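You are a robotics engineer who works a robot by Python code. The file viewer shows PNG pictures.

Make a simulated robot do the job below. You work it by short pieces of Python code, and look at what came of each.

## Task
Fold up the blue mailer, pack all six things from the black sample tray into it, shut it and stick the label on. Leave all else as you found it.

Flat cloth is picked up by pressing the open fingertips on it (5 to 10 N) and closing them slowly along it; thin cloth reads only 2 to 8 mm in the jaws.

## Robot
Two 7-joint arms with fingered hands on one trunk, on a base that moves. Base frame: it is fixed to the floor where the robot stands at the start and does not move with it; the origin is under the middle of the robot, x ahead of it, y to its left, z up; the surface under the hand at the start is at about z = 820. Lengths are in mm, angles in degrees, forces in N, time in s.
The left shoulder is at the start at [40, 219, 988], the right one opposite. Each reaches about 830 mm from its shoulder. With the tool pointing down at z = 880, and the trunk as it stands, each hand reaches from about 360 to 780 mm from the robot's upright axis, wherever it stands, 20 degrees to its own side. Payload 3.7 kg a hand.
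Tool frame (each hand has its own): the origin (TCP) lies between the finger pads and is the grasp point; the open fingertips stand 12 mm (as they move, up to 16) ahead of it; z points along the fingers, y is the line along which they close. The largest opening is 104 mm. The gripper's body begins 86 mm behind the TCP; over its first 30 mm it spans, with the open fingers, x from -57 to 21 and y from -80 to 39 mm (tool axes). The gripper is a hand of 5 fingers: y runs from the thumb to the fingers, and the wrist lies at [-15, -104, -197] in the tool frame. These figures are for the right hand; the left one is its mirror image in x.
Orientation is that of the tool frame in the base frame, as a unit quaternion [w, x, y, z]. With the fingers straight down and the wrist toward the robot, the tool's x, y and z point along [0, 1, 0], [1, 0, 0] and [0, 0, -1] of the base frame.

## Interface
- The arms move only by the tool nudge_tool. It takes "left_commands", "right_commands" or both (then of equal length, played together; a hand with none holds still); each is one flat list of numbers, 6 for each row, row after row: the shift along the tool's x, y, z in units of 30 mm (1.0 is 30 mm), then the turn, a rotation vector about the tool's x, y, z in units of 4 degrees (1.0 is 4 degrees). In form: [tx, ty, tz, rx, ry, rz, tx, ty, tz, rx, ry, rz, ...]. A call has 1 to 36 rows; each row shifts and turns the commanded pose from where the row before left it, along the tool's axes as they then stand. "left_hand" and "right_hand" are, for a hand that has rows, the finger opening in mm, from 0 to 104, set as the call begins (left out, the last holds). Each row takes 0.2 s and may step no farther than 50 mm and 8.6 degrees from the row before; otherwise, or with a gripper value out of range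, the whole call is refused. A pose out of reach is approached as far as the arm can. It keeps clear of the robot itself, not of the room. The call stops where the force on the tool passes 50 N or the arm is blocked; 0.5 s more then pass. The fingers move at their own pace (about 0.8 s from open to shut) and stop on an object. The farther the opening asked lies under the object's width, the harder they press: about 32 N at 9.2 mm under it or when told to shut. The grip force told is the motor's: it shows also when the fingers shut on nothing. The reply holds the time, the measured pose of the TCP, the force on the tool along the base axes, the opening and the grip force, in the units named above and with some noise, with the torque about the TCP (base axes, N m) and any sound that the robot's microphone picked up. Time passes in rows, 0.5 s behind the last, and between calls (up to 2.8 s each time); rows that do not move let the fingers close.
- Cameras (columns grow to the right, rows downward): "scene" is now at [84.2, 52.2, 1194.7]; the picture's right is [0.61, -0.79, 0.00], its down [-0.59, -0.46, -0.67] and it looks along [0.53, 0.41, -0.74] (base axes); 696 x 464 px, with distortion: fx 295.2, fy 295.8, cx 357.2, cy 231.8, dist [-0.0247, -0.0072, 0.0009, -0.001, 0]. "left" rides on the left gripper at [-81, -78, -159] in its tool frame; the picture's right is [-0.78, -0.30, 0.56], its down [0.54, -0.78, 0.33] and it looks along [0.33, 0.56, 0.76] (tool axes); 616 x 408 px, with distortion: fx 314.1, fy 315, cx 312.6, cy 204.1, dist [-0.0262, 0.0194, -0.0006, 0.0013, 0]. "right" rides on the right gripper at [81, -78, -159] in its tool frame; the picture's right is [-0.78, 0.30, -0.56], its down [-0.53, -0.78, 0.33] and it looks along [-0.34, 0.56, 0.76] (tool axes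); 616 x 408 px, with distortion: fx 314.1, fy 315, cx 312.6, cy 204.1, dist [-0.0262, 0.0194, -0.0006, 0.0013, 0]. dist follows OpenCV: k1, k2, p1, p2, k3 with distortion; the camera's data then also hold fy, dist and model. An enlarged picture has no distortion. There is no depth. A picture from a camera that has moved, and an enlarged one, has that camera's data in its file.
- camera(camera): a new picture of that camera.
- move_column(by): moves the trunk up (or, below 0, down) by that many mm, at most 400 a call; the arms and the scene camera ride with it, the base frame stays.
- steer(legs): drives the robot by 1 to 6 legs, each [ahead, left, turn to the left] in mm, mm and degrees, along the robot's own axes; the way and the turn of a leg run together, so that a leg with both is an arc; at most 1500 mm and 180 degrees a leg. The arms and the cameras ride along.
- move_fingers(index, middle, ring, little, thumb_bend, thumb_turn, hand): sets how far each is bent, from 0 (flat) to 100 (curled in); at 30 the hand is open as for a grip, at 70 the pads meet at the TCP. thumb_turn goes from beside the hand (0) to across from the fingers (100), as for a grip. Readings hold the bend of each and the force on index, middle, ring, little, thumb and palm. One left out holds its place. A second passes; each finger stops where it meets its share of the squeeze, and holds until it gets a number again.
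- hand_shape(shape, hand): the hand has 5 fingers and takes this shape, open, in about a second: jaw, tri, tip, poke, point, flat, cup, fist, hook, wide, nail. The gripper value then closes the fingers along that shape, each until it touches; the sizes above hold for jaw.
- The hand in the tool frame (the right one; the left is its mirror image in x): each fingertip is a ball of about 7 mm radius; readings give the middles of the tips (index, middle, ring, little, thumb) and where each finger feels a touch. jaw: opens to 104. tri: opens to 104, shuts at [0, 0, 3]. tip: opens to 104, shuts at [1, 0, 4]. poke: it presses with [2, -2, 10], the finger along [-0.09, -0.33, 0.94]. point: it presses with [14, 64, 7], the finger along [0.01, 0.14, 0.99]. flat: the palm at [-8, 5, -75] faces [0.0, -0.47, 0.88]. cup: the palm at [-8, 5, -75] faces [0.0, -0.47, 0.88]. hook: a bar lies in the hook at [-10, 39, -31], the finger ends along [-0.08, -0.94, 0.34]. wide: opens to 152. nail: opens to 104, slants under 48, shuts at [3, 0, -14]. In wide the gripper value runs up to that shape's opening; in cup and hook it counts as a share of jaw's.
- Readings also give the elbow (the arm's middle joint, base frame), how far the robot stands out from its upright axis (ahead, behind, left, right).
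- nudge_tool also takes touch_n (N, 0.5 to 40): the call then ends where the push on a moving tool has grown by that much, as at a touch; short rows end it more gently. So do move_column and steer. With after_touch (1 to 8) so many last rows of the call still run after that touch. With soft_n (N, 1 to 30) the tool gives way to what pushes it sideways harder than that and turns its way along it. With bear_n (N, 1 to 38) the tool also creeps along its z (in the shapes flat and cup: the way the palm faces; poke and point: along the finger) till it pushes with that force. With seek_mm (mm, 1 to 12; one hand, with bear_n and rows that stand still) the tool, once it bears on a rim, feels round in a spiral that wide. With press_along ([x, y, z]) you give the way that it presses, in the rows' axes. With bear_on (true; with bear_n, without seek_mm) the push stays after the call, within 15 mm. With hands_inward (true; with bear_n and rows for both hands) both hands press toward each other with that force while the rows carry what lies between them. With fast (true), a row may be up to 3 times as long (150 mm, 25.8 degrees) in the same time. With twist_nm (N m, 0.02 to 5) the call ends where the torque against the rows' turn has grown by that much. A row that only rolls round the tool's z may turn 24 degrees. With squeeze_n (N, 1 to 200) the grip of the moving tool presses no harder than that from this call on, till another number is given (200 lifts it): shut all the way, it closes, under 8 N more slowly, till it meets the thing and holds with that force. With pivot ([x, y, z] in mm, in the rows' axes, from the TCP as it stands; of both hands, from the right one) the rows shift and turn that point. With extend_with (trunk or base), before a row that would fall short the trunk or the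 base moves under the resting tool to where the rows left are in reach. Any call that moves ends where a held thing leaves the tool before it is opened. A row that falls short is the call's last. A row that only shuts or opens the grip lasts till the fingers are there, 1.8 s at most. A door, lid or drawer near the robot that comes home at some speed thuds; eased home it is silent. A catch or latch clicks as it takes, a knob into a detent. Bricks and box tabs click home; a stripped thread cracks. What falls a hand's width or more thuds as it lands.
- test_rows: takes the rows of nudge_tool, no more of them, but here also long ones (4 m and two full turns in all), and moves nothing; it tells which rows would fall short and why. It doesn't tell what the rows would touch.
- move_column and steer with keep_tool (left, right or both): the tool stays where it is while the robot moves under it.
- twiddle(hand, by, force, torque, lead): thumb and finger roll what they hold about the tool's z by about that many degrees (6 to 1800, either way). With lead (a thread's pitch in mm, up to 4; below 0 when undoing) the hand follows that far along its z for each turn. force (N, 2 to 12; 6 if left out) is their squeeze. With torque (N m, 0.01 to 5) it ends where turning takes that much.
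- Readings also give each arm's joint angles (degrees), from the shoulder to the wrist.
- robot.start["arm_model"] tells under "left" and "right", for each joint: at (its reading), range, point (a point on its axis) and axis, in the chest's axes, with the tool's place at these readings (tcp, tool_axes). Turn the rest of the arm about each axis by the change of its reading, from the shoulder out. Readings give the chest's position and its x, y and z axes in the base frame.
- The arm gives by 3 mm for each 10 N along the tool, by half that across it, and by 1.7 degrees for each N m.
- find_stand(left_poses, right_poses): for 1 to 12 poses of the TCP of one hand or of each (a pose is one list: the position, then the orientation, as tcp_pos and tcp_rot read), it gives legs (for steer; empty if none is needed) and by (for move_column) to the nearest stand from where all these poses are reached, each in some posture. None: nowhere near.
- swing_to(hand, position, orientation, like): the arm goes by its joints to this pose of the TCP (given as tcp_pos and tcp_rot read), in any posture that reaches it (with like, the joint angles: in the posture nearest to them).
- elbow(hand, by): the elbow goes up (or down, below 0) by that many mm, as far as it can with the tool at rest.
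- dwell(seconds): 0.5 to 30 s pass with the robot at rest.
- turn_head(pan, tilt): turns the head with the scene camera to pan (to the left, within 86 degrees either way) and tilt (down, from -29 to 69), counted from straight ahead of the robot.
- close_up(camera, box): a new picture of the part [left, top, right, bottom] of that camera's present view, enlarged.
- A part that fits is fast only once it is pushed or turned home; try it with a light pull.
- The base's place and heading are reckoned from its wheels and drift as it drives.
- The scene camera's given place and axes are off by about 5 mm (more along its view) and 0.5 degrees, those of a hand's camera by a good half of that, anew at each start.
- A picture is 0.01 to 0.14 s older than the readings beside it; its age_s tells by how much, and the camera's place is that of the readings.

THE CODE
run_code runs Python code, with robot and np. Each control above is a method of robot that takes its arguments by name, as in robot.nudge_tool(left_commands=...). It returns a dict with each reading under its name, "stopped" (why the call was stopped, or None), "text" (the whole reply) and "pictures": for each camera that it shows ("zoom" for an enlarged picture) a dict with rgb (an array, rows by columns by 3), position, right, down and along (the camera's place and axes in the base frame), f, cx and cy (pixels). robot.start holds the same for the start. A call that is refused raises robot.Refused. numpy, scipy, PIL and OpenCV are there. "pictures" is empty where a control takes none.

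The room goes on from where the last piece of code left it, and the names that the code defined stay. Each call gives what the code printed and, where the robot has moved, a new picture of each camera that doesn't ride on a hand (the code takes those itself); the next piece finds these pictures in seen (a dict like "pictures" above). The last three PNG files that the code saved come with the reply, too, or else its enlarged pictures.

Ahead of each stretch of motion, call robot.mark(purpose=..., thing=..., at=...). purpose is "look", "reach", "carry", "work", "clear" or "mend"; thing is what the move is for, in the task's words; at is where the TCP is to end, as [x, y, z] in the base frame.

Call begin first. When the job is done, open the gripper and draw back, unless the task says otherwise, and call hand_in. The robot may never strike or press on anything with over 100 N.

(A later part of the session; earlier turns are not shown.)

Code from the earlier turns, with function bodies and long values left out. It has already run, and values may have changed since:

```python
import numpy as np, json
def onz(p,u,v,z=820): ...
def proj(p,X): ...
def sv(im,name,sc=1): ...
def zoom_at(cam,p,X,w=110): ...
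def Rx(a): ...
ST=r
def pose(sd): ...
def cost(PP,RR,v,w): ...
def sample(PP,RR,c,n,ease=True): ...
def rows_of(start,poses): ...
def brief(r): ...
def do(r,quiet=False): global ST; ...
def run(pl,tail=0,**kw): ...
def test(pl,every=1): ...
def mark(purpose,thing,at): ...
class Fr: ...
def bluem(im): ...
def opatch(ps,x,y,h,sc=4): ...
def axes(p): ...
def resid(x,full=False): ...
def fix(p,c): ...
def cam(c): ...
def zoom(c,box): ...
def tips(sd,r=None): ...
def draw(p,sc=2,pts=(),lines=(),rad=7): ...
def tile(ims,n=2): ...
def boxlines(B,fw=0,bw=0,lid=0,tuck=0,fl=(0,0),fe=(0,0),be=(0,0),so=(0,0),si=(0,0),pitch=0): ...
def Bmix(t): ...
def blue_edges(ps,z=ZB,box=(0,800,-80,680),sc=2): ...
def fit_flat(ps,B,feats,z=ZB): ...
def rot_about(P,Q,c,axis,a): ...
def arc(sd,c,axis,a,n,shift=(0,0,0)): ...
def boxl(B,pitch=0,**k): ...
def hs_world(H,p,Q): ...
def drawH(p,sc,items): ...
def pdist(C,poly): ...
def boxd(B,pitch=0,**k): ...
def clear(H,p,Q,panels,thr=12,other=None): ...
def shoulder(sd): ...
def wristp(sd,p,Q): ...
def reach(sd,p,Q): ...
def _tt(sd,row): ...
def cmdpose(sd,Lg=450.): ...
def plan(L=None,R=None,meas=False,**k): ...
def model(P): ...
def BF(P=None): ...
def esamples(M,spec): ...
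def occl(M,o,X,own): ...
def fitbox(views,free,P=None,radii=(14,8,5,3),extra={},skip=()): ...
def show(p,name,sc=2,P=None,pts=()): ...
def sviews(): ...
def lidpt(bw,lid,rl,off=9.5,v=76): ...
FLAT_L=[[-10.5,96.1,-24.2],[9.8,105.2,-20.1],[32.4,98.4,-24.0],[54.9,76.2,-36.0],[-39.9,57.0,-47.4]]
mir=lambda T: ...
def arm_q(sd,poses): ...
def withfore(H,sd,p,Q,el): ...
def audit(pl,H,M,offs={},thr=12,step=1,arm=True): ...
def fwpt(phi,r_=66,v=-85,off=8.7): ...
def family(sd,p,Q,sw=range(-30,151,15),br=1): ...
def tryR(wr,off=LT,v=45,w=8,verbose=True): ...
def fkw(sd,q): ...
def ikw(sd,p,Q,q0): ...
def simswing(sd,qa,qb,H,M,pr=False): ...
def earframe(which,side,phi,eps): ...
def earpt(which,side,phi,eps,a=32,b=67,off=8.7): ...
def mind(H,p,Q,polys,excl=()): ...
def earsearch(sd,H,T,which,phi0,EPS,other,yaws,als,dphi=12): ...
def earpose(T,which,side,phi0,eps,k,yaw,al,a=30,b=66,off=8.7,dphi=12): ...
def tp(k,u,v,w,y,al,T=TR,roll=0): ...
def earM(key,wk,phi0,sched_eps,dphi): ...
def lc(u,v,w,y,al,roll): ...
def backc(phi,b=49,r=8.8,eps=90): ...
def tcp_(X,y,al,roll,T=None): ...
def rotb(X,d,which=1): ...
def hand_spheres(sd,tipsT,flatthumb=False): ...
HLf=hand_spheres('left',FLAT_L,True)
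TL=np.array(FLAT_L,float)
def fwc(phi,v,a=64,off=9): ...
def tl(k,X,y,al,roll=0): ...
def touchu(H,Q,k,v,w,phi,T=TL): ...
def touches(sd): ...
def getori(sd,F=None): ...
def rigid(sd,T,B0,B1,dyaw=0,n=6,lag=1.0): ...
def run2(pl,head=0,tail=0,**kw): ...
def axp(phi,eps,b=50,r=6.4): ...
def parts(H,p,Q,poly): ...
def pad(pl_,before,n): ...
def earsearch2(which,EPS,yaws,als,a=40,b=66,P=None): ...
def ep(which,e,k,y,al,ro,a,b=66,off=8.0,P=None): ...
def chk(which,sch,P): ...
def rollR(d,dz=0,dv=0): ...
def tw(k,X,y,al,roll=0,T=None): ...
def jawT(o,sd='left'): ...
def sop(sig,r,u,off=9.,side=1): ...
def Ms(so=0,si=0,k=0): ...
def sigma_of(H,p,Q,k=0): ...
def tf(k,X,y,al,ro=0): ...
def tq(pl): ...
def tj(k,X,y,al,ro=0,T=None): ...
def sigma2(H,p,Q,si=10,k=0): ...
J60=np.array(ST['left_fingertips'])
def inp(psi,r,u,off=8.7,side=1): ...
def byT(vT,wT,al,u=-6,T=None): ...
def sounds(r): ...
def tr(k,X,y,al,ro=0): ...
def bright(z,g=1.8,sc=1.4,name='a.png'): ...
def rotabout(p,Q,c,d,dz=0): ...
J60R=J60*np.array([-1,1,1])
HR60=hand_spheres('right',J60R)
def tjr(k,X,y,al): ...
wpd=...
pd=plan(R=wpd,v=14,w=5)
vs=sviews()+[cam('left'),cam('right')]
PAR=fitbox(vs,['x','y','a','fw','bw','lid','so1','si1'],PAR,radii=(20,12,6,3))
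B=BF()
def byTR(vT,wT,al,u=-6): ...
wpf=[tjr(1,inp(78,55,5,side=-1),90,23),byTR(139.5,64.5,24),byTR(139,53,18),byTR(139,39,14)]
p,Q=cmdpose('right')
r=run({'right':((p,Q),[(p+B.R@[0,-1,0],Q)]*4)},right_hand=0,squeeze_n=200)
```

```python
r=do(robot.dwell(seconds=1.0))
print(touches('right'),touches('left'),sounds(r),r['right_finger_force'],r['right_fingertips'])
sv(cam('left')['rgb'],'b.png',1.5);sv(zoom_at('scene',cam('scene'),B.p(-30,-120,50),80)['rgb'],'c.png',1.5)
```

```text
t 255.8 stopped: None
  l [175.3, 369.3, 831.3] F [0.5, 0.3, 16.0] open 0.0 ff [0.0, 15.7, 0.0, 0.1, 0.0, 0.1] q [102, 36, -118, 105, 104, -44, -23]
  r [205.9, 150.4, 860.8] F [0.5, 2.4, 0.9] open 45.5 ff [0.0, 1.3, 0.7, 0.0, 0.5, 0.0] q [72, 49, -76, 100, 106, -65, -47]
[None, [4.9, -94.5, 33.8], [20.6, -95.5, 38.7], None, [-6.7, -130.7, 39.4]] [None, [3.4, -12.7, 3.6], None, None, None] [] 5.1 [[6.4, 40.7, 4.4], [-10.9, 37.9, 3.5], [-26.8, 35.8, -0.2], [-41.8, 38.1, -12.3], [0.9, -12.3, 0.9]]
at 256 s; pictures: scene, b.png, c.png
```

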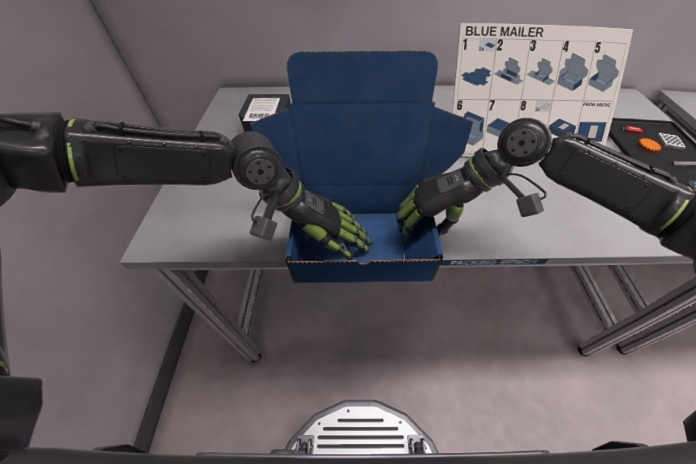

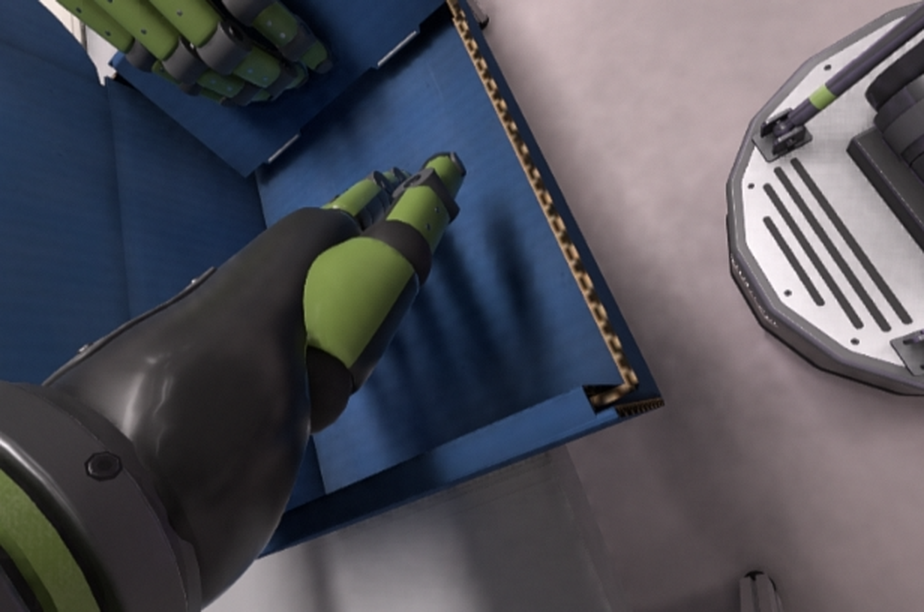

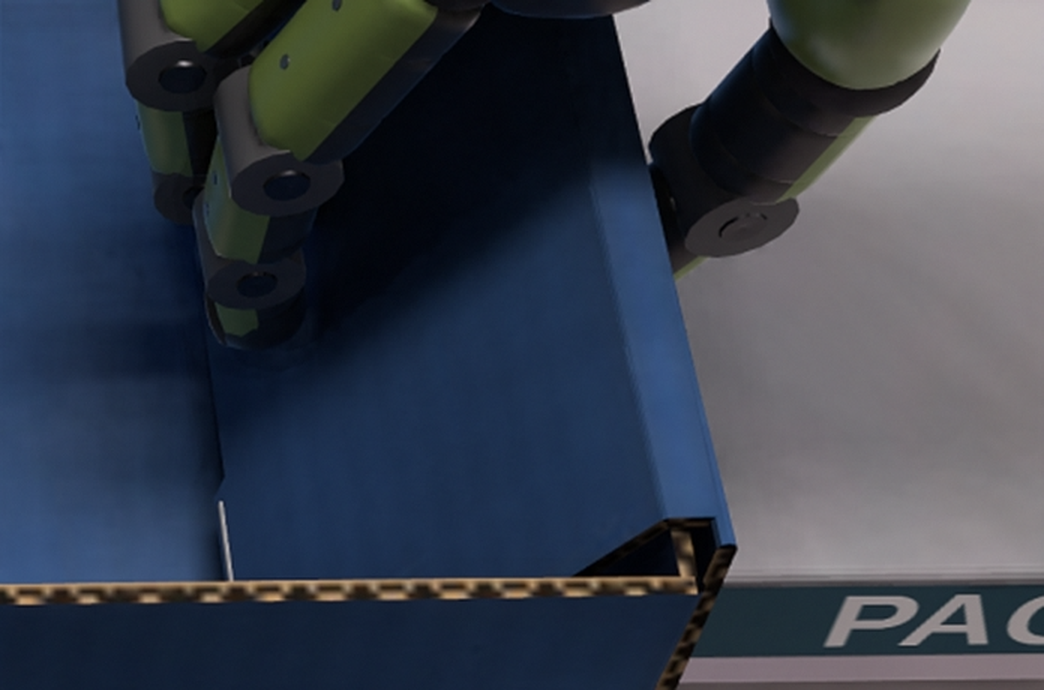

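```python
p,Q=cmdpose('right')
r=run({'right':((p,Q),[(p,Q)]*5)},right_hand=0,squeeze_n=30)
print(touches('right'),touches('left'),sounds(r),r['right_finger_force'],r['right_fingertips'])
sv(cam('left')['rgb'],'b.png',1.5);sv(zoom_at('scene',cam('scene'),B.p(-30,-120,50),80)['rgb'],'c.png',1.5)
```

```text
t 257.0 stopped: None
  l [175.2, 369.4, 831.2] F [0.5, 0.9, 16.2] open 0.0 ff [0.0, 15.6, 0.0, 0.0, 0.0, 0.0] q [102, 36, -118, 105, 104, -45, -23]
  r [205.9, 150.4, 860.8] F [-0.3, 0.9, -0.4] open 45.5 ff [0.1, 1.2, 0.5, 0.1, 0.7, 0.0] q [72, 49, -76, 100, 105, -65, -47]
  # right joints allow a turn about the tool's z of: [190.0, -140.0]
[None, [4.9, -94.0, 34.2], [22.1, -96.0, 38.3], None, [-7.6, -131.0, 39.6]] [None, [1.9, -12.9, 3.5], None, None, None] [] 5.1 [[6.4, 40.7, 4.4], [-10.9, 37.9, 3.5], [-26.8, 35.8, -0.2], [-41.8, 38.1, -12.3], [0.9, -12.3, 0.9]]
at 257 s; pictures: scene, b.png, c.png
```

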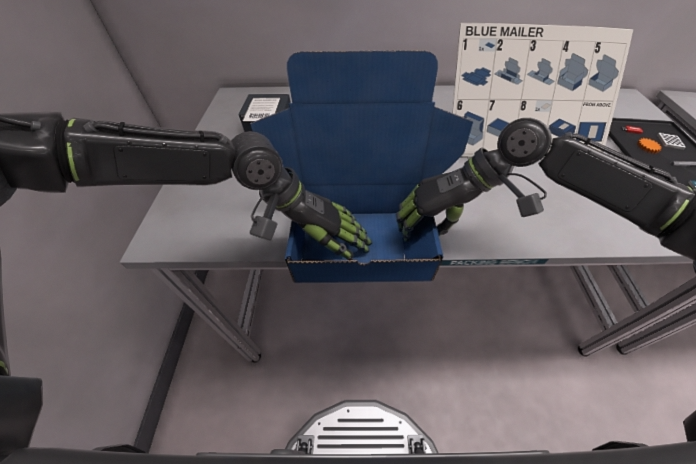

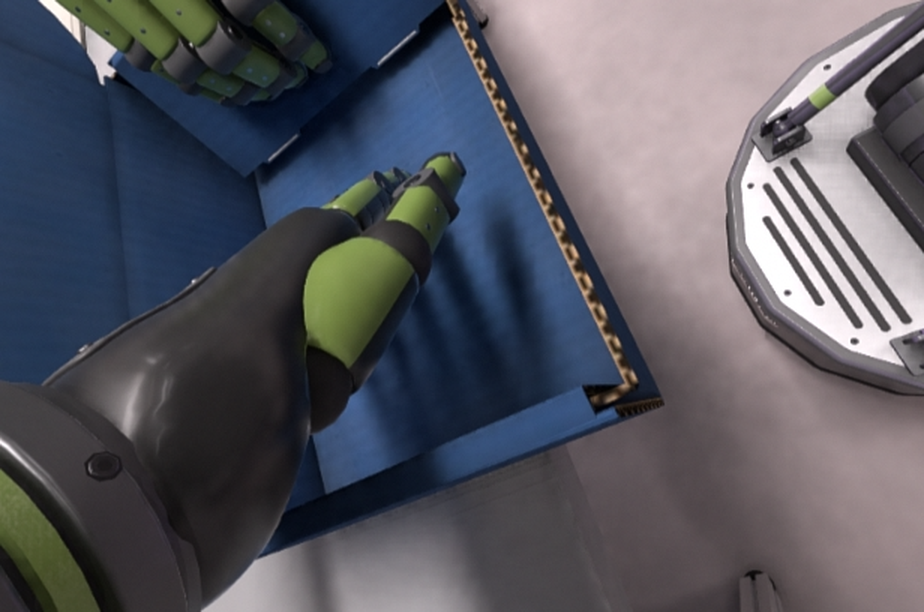

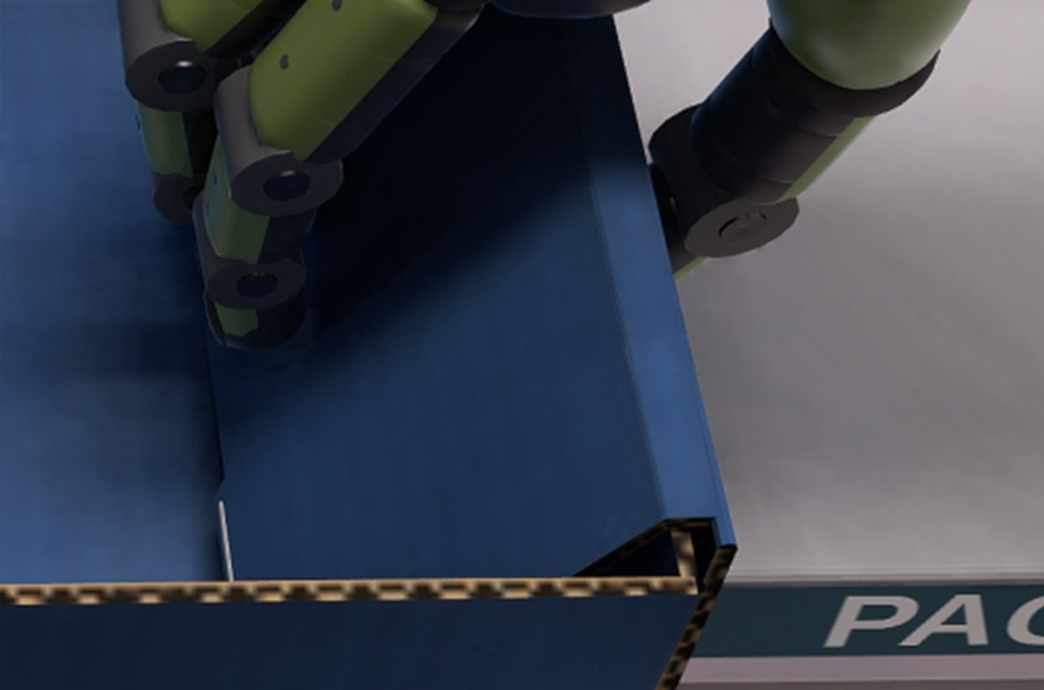

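```python
print(ST['right_bend'])
r=do(robot.move_fingers(index=70,middle=70,ring=69,little=69,hand='right'))
print(touches('right'),touches('left'),sounds(r),r['right_finger_force'],r['right_fingertips'],r['right_bend'])
sv(cam('left')['rgb'],'b.png',1.5);sv(zoom_at('scene',cam('scene'),B.p(-30,-120,50),80)['rgb'],'c.png',1.5)
```

```text
[44.0, 46.0, 48.0, 48.0, 64.0, 100.0]
t 258.3 stopped: None
  l [174.7, 369.6, 830.5] F [2.0, -2.5, 13.2] open 0.0 ff [0.0, 13.3, 0.0, 0.0, 0.0, 0.0] q [102, 36, -118, 105, 104, -45, -23]
  r [204.5, 153.6, 862.0] F [-2.1, 6.9, 0.8] open 19.2 ff [3.8, 0.0, 0.0, 6.5, 4.3, 0.1] q [72, 48, -76, 100, 106, -66, -48]
[[-13.9, -109.1, 34.1], None, None, [37.9, -116.5, 53.4], [-6.9, -132.3, 39.2]] [None, [2.8, -13.8, 2.6], None, None, None] [] 7.3 [[5.3, 17.6, 7.0], [-11.1, 25.3, 4.5], [-27.7, 23.9, 2.1], [-44.6, 10.8, -12.1], [0.2, -15.0, 2.6]] [58.0, 56.0, 58.0, 68.0, 64.0, 100.0]
at 258 s; pictures: scene, b.png, c.png
```

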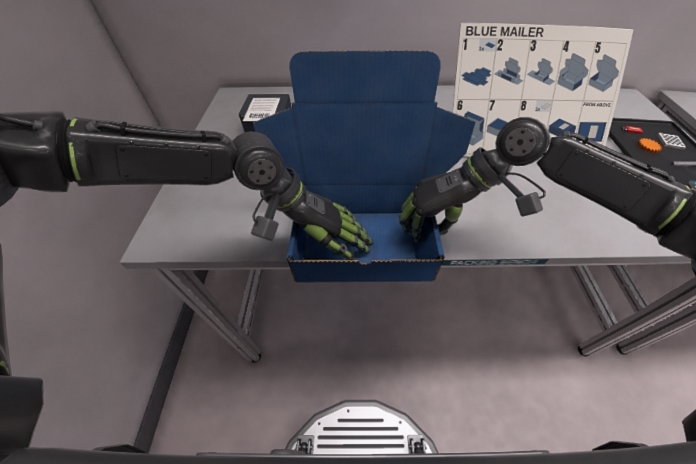

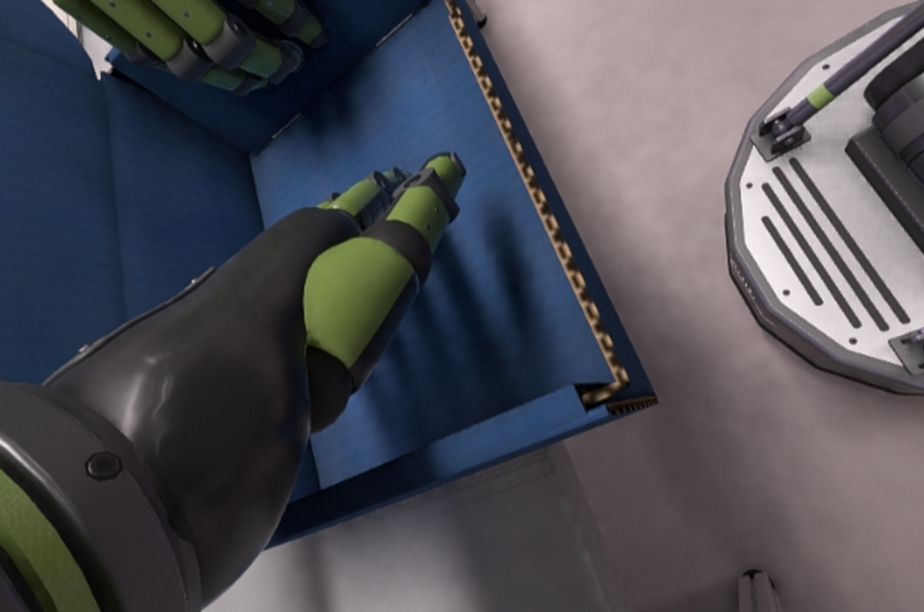

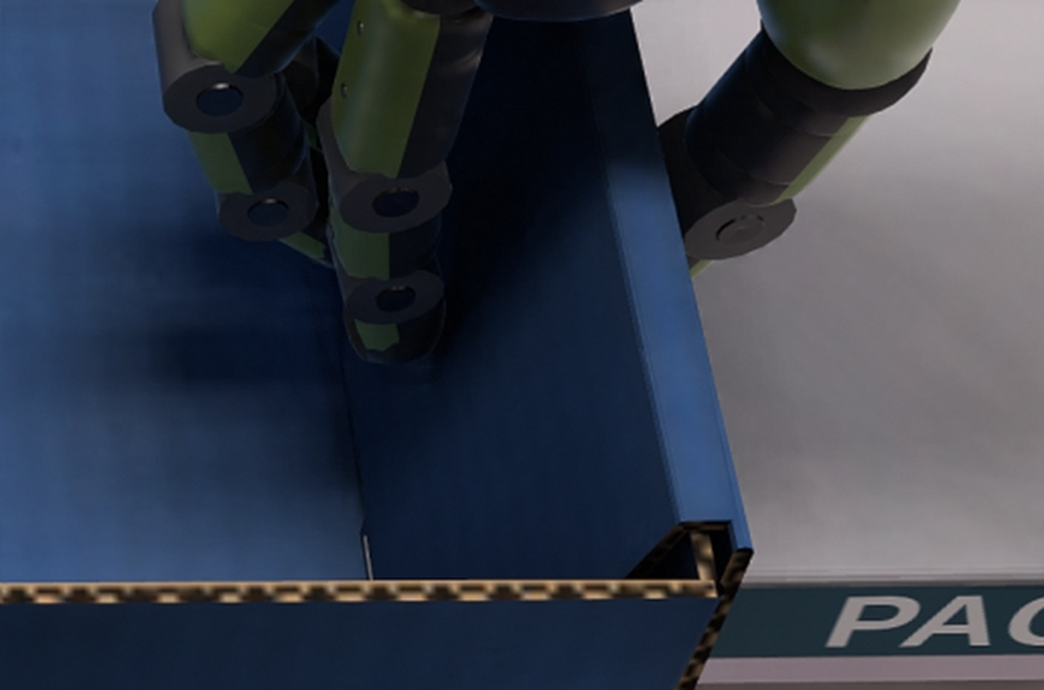

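```python
p,Q=cmdpose('right');print(B.inv(p))
r=run({'right':((p,Q),[(p,Q)]*6)},right_hand=0,squeeze_n=30)
print(touches('right'),touches('left'),sounds(r),r['right_finger_force'],r['right_fingertips'],r['right_bend'],r['right_shape'])
sv(cam('left')['rgb'],'b.png',1.5);sv(zoom_at('scene',cam('scene'),B.p(-30,-120,50),80)['rgb'],'c.png',1.5)
```

```text
[  -5.50167158 -126.71204281   41.79065705]
t 260.5 stopped: None
  l [174.5, 367.6, 831.4] F [1.3, -3.9, 14.7] open 0.0 ff [0.1, 15.0, 0.0, 0.0, 0.1, 0.0] q [102, 36, -118, 105, 104, -44, -23]
  r [205.1, 149.2, 859.8] F [-0.2, -0.2, -1.1] open 6.4 ff [16.6, 3.5, 1.3, 1.7, 23.3, 0.0] q [72, 49, -75, 100, 106, -65, -47]
  # right joints allow a turn about the tool's z of: [190.0, -140.0]
[[-14.0, -124.1, 34.6], [3.8, -124.0, 38.7], [20.1, -124.1, 41.1], [36.0, -124.0, 51.8], [-8.5, -132.3, 39.1]] [None, [0.4, -14.3, 2.7], None, None, None] [] 29.6 [[7.5, 8.5, 4.4], [-10.6, 9.8, 2.6], [-27.3, 8.9, -1.4], [-43.2, 9.6, -12.4], [0.8, -10.0, 1.1]] [68.0, 70.0, 69.0, 70.0, 65.0, 100.0] jaw
at 261 s; pictures: scene, b.png, c.png
```

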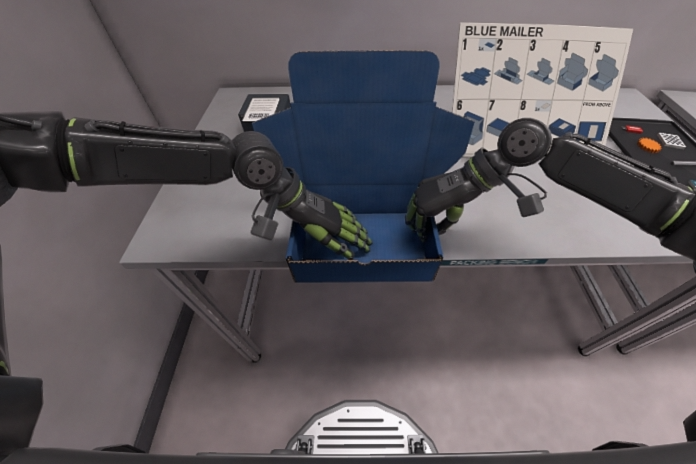

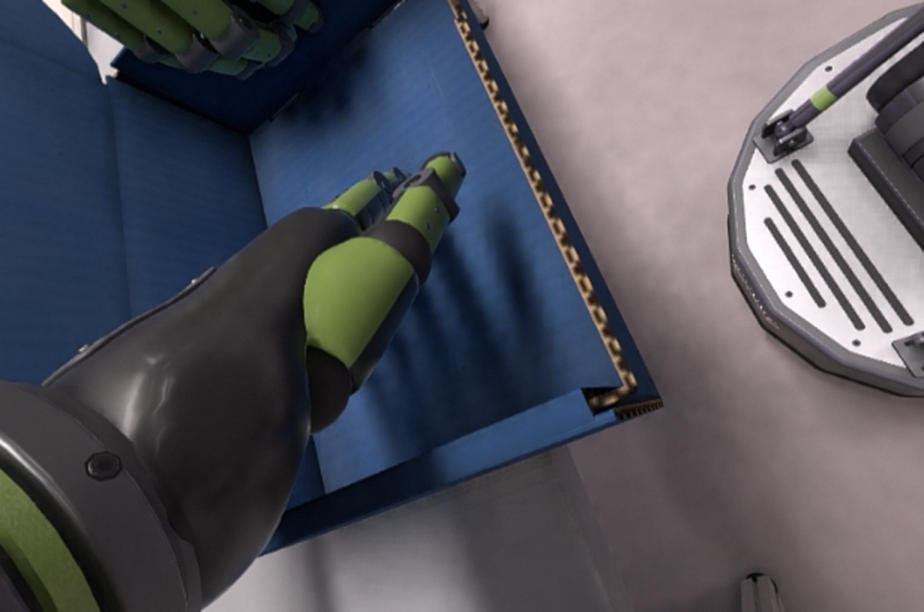

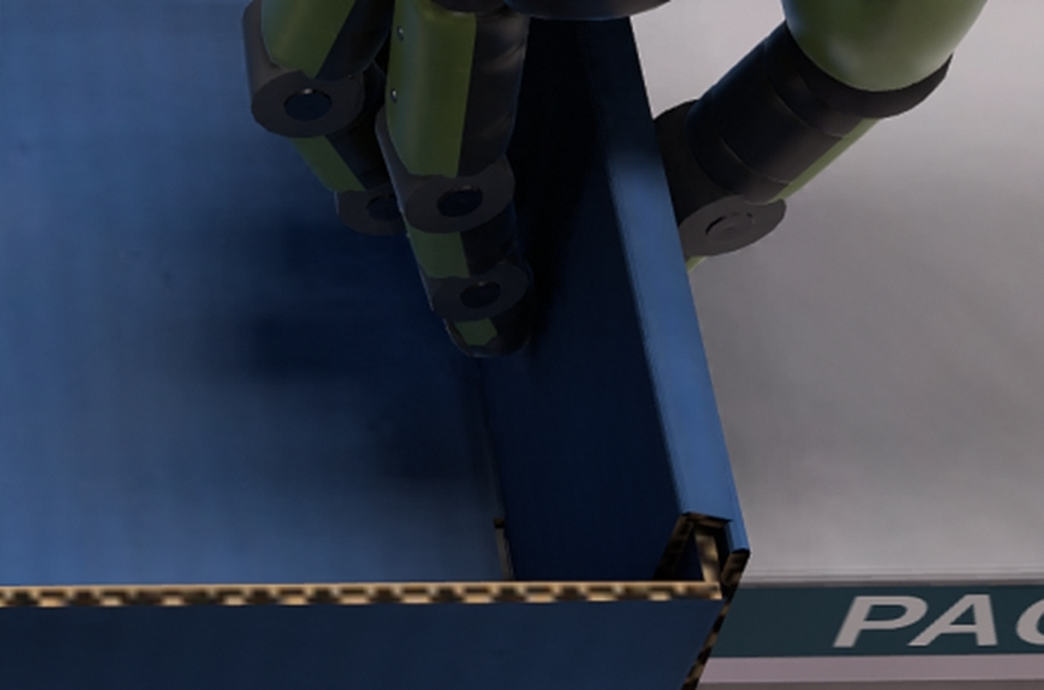

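```python
PAR.update(so1=90,si1=180,fe1=90,be1=90,y=274.6);B=BF();print(touches('right'))
pR,QR=cmdpose('right');pL,QL=cmdpose('left')
sh=B.R@np.array([65,0,0.]);PAR.update(x=PAR['x']+sh[0],y=PAR['y']+sh[1]);B=BF()
TLn=np.array(FLAT_L,float);TLn[1]=[10.2,103.5,-17.5]
def tln(k,X,y,al,ro=0): return tw(k,X,y,al,ro,T=TLn)
wl=[(pL+[0,0,45],QL),tln(1,(-45,-14,110),-78,-4,-4),tln(1,(-54,-80,126),-70,8,-12),tln(1,(-54,-122,114),-66,15,-17),tln(1,(-53,-125,99),-66,15,-17)]
plL=plan(L=wl,v=22,w=5)['left'];n=len(plL[1])
plR=plan(R=[(pR+sh,QR)],v=12)['right'];print(n,len(plR[1]))
pl={'left':plL,'right':pad(plR,2,n)}
HRg=hand_spheres('right',ST['right_fingertips'])
def Mt(t):
    i=int(round(t*(n-1)));d=pl['right'][1][i][0]-(pR+sh);return model({**PAR,'x':PAR['x']+d[0],'y':PAR['y']+d[1]})
for i in range(n):
    p,Q=plL[1][i];print(i,clear(HLf,p,Q,Mt(i/(n-1)),12,(HRg,)+pl['right'][1][i]))
print(tq(pl))
```

```text
[[-13.8, -121.3, 34.6], [4.0, -121.2, 38.7], [20.3, -121.3, 41.1], [36.2, -121.2, 51.8], [-8.3, -129.5, 39.1]]
14 7
0 floor:middle -7; table:middle -4
1 floor:middle 12
2 
3 
4 
5 
6 
7 
8 other ring-index 32
9 other ring-index 19
10 other ring-index 9
11 other ring-palm 4
12 other ring-index 8
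13 so1:middle 10; si1:ring 9; other ring-index 7
every row is in reach
at 261 s; pictures: scene
```

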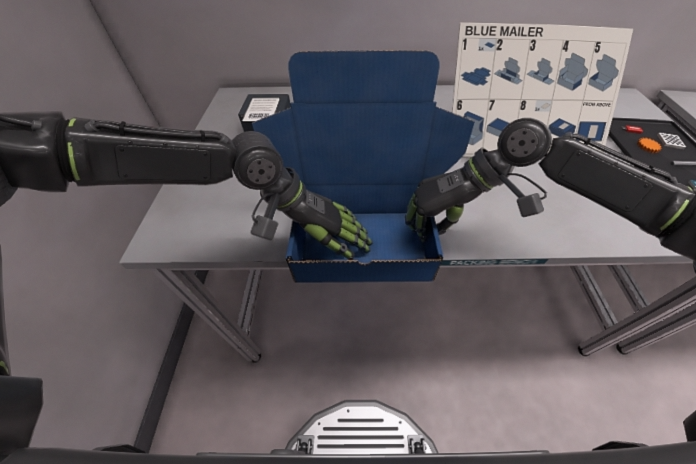

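```python
wl=[(pL+[0,0,45],QL),tln(1,(-45,-14,110),-78,-4,-4),tln(1,(-58,-80,124),-70,8,-12),tln(1,(-58,-121,112),-66,15,-17),tln(1,(-54,-125,99),-66,15,-17)]
plL=plan(L=wl,v=22,w=5)['left'];n=len(plL[1]);pl={'left':plL,'right':pad(plR,2,n)}
mark('reach','top of the right side wall',wl[-1][0])
r=run(pl,tail=1);print(sounds(r))
vs=sviews()+[cam('left'),cam('right')]
PAR=fitbox(vs,['x','y','a','bw','lid'],PAR,radii=(20,12,6,3));B=BF()
p,Q=pose('left');print([np.round(B.inv(p+Q@np.array(t)),1).tolist() for t in ST['left_fingertips']],touches('right'))
zl=zoom_at('right',vs[-1],B.p(-53,-126,88),60);zs=zoom_at('scene',cam('scene'),B.p(-60,-122,85),40)
ln=[[B.p(-80,-v,85),B.p(0,-v,85)] for v in(121,131)]
for z,n_ in((zl,'a.png'),(zs,'b.png')): sv(draw(z,1.5,[p+Q@np.array(ST['left_fingertips'][1])],ln),n_)
```

```text
t 263.7 stopped: None
  l [157.2, 224.4, 879.4] F [0.0, 0.4, -0.6] open 0.0 ff [0.1, 0.0, 0.0, 0.0, 0.0, 0.0] q [103, 30, -121, 112, 93, -9, 20]
  r [271.1, 158.4, 861.4] F [-0.9, -0.5, 0.5] open 6.2 ff [16.6, 4.0, 2.1, 1.7, 24.7, 0.1] q [74, 40, -74, 82, 108, -70, -56]
  # left joints allow a turn about the tool's z of: [0.0, 0.0]
  # right joints allow a turn about the tool's z of: [210.0, -120.0]
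[]
{'x': 270.5, 'y': 280.5, 'a': 2.3, 'bw': 86.5, 'lid': -4.8} n 371 med 0.71
[[-73.9, -127.6, 109.1], [-54.4, -127.1, 93.8], [-36.6, -111.0, 96.2], [-25.5, -78.1, 95.1], [-115.1, -98.8, 128.1]] [[-12.5, -118.0, 36.7], [5.4, -117.7, 40.2], [22.3, -118.3, 42.8], [37.3, -118.6, 55.0], [-4.2, -126.6, 40.1]]
at 264 s; pictures: scene, a.png, b.png
```

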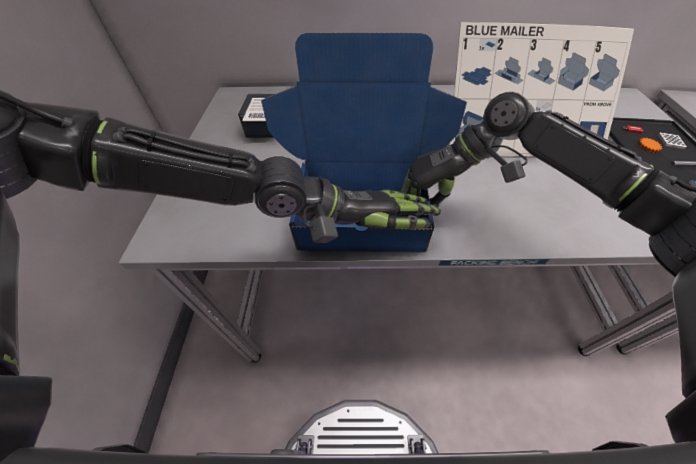

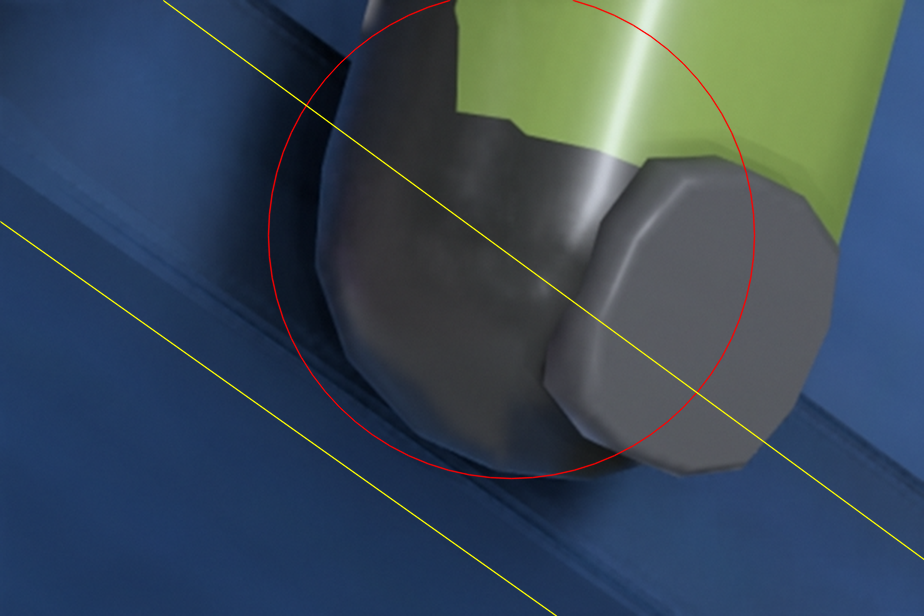

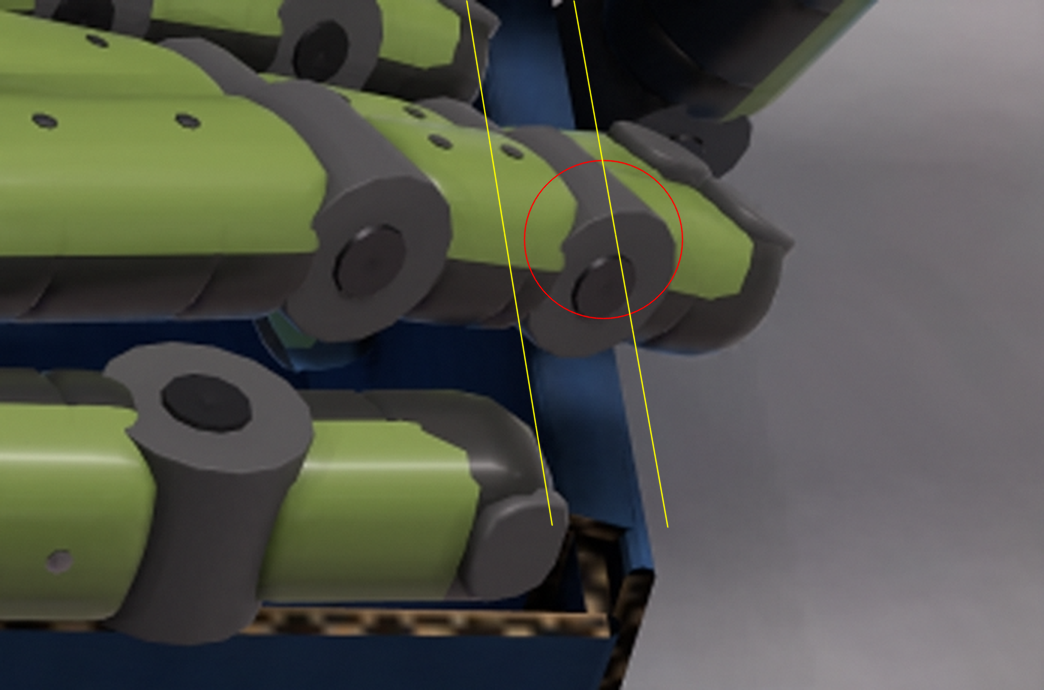

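```python
Tm=np.array(ST['left_fingertips']);p,Q=cmdpose('left');c0=B.inv(p+Q@Tm[1]);pm,Qm=pose('left');print(c0,B.inv(pm+Qm@Tm[1]),getori('left'))
for al,y in[(4,-66),(0,-66)]:
    w0=tw(1,(-55,-123.3,96),y,al,-17,T=Tm)
    p0=plan(L=[w0],v=8,w=4)['left']
    ps=[(w0[0]+B.R@[0,0.5*i,-3.0*i],w0[1]) for i in range(1,16)]
    pl={'left':(p0[0],p0[1]+ps)};A=arm_q('left',pl['left'][1]);print(al,tq(pl),[np.round(a[0]).astype(int).tolist() for a in A[::4]])
    print(clear(HLf,*w0,model(PAR),12,(HRg,)+pose('right')),'|',clear(HLf,*ps[5],model(PAR),12,(HRg,)+pose('right')))
```

```text
[ -55.02977912 -127.6348907    94.76343352] [ -54.44777591 -127.09335484   93.8077348 ] [-63.8  14.9 -17.3]
4 every row is in reach [[103, 31, -120, 112, 97, -12, 16], [101, 30, -110, 106, 113, -32, 1], [100, 30, -111, 105, 112, -31, 0], [98, 30, -112, 105, 111, -30, -1], [97, 31, -112, 105, 110, -29, -1]]
so1:middle 11; si1:ring 11; other little-index 4 | fw:index 12; fe1:middle -3; so1:middle -4; si1:middle -6; other ring-index 6
0 every row is in reach [[102, 31, -119, 112, 98, -13, 15], [102, 28, -109, 103, 116, -37, 0], [101, 29, -110, 103, 115, -36, -1], [100, 29, -111, 103, 114, -35, -2], [98, 29, -111, 103, 113, -34, -2]]
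so1:middle 11; si1:ring 11; other little-index 3 | fe1:middle -3; so1:middle -4; si1:middle -6; other ring-index 6
at 264 s; pictures: scene
```

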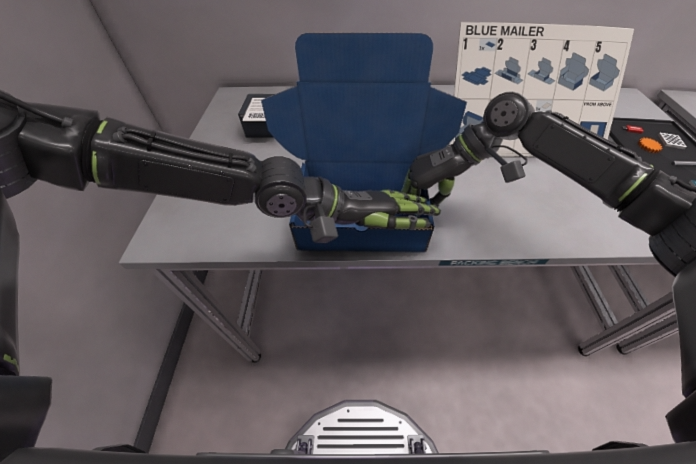

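```python
w0=tw(1,(-56,-123.3,95.5),-64,7,-17,T=Tm)
p0=plan(L=[w0],v=8,w=4)['left']
dr=lambda d: np.interp(d,[0,2,26,54],[0,0,8.5,12.5])
ps=[(w0[0]+B.R@[-0.35*dr(d),dr(d),-d],w0[1]) for d in np.arange(4,53,4.)]
pl={'left':(p0[0],p0[1]+ps)};n=len(pl['left'][1]);pR,QR=cmdpose('right');pl['right']=((pR,QR),[(pR,QR)]*n)
mark('work','top of the right side wall',ps[-1][0])
r=run(pl,tail=0,touch_n=31,right_hand=0,squeeze_n=11)
print(sounds(r),r['right_finger_force'],touches('left'),touches('right'))
p,Q=pose('left');print([np.round(B.inv(p+Q@np.array(t)),1).tolist() for t in ST['left_fingertips']])
bright(zoom_at('scene',cam('scene'),B.p(-75,-122,82),25),g=1.4,name='a.png');sv(cam('right')['rgb'],'b.png',1.5)
```

```text
t 268.2 stopped: None
  l [154.9, 246.2, 844.4] F [3.0, -0.2, 5.3] open 0.0 ff [5.6, 0.0, 0.1, 0.0, 0.0, 0.1] q [98, 31, -118, 108, 103, -18, 6]
  r [270.9, 157.9, 861.4] F [-0.3, 0.9, 1.8] open 5.0 ff [7.4, 0.0, 0.7, 1.6, 9.0, 0.0] q [74, 40, -74, 82, 107, -70, -56]
  # left joints allow a turn about the tool's z of: [0.0, 0.0]
  # right joints allow a turn about the tool's z of: [210.0, -120.0]
  # heard: click, click
['heard: click, click'] 11.2 [[-89.4, -79.0, 84.4], None, None, None, None] [[-11.9, -119.3, 36.5], None, [22.3, -120.6, 43.1], [38.1, -120.3, 53.2], [-4.0, -129.5, 38.4]]
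[[-75.5, -112.9, 64.8], [-53.9, -112.5, 53.0], [-38.7, -95.3, 50.5], [-26.4, -62.9, 52.3], [-115.0, -84.0, 87.6]]
at 268 s; pictures: scene, a.png, b.png
```

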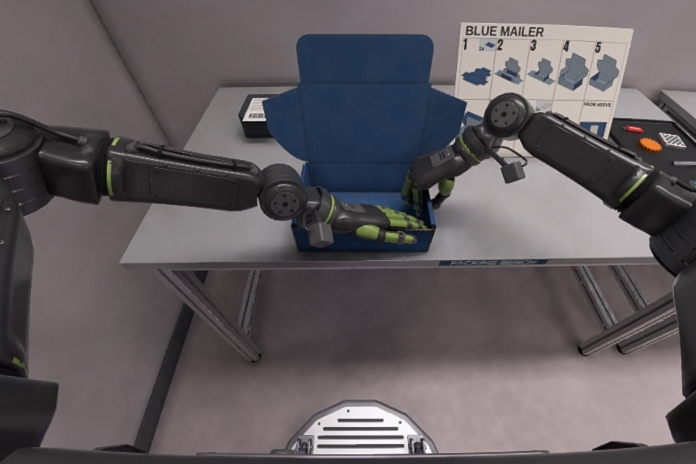

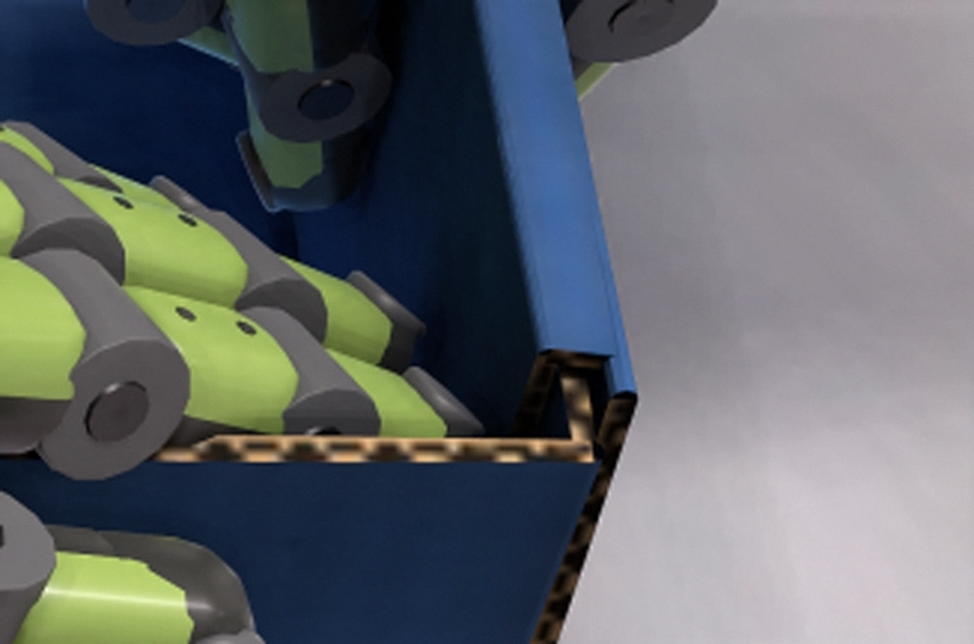

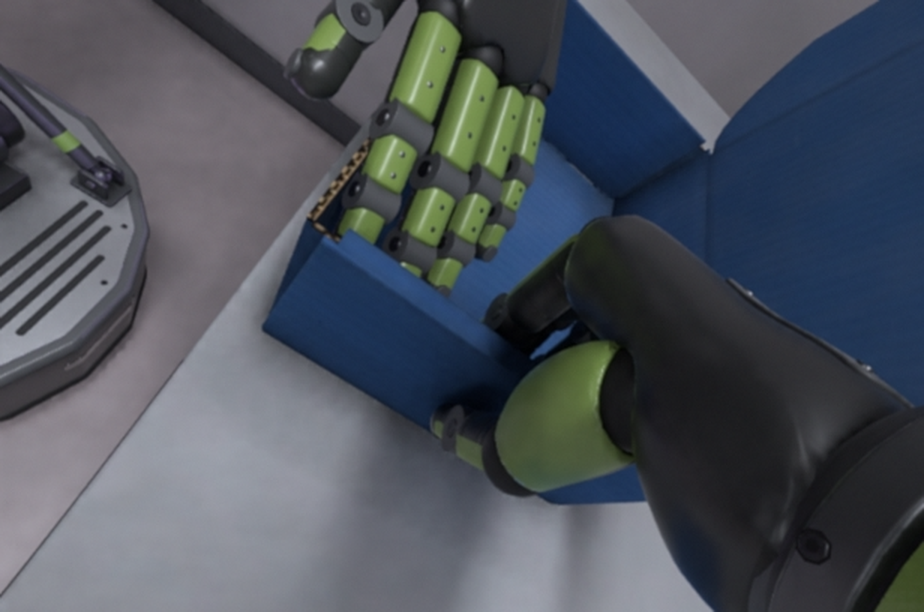

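```python
pL,QL=cmdpose('left');pR,QR=cmdpose('right')
W0=Fr(0,0,3.5)
def bw_(T,k,X,y,al,ro=0,F=W0):
    Q=F.r(y,al,ro);return (np.array(X,float)-Q@T[k],Q)
wl=[(pL+B.R@[0,8,45],QL),tln(1,(-62,-70,140),-66,0,-12),tln(1,(-110,120,160),-70,-6,0),bw_(TL,1,(50,590,985),-70,-8)]
plL=plan(L=wl,v=40,w=6)['left'];n=len(plL[1]);pl={'left':plL,'right':((pR,QR),[(pR,QR)]*n)}
audit({'left':plL},{'left':HLf,'right':HRg},model(PAR),{'left':TL[1]},thr=12,step=2);print(tq(pl))
mark('clear','blue mailer',wl[-1][0])
r=run(pl,right_hand=0,squeeze_n=28);print(sounds(r),touches('right'))
s=cam('scene')
print(np.round([onz(s,u,v,822) for u,v in[(611,120),(680,214),(695,122)]]))
sv(zoom('scene',[590,100,696,230])['rgb'],'a.png',1.5)
```

```text
0  l [ -58 -111   68] r387 fw:index 0; fe1:middle 6; so1:middle 8; si1:middle 1; other ring-index 14 |
2  l [-60 -88 130] r379 other ring-index 20 |
4  l [-68 -22 154] r366  |
6  l [-88  53 161] r344  |
8  l [-113  129  163] r331  |
10  l [-142  203  165] r335  |
12  l [-180  274  165] r348  |
14  l [-208  318  165] r361  |
left [ 126.  105. -103.  115.  116.  -97.  -52.]
every row is in reach
t 272.4 stopped: None
  l [-1.1, 683.8, 981.6] F [-0.4, -0.1, -0.4] open 96.1 ff [0.1, 0.0, 0.0, 0.0, 0.1, 0.0] q [129, 105, -105, 116, 116, -97, -51]
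  r [270.0, 156.5, 861.4] F [-0.8, 0.2, 0.3] open 2.0 ff [16.3, 4.8, 2.1, 1.5, 24.4, 0.1] q [74, 40, -75, 82, 108, -70, -56]
  # left joints allow a turn about the tool's z of: [60.0, -70.0]
  # right joints allow a turn about the tool's z of: [210.0, -120.0]
[] [[-12.1, -119.8, 36.6], [4.8, -121.4, 40.4], [21.1, -121.6, 42.2], [37.7, -122.8, 54.4], [-5.0, -129.5, 39.3]]
[[ 730. -475.  822.]
 [ 337. -456.  822.]
 [ 760. -780.  822.]]
at 272 s; pictures: scene, a.png
```

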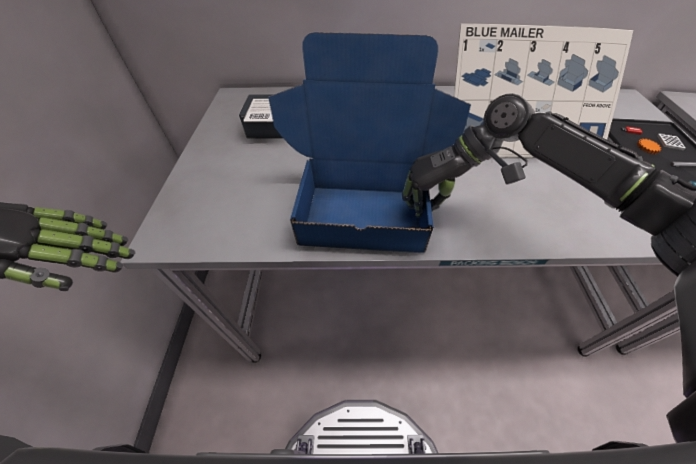

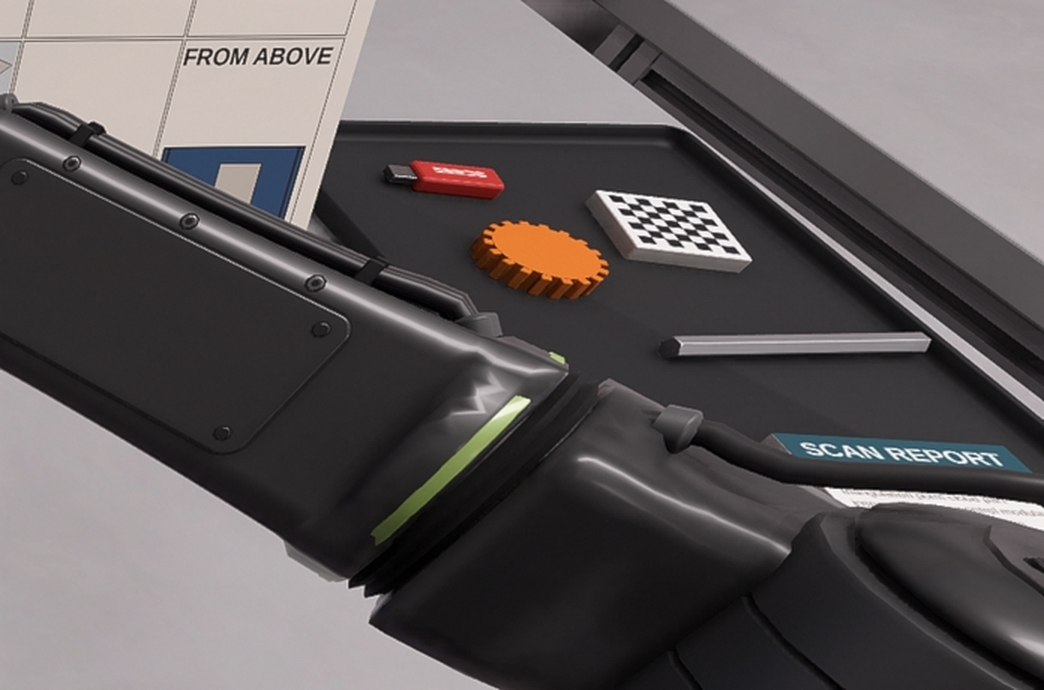

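```python
s=cam('scene');pl_c=cam('left')
LZ1=zoom_at('scene',s,np.array([590,560,880.]),110);sv(LZ1['rgb'],'a.png',1.5)
sv(pl_c['rgb'],'b.png',1.5)
print(proj(pl_c,np.array([590,560,880.])))
vs=sviews()+[cam('right')]
PAR=fitbox(vs,['x','y','a','bw','fw','lid'],PAR,radii=(12,6,3));B=BF();show(s,'c.png',2)
```

```text
[[ 74.98884708 221.84751582]]
{'x': 276.8, 'y': 279.0, 'a': -0.6, 'bw': 87.7, 'fw': 85.4, 'lid': -5.7} n 461 med 0.5
at 272 s; pictures: a.png, b.png, c.png
```

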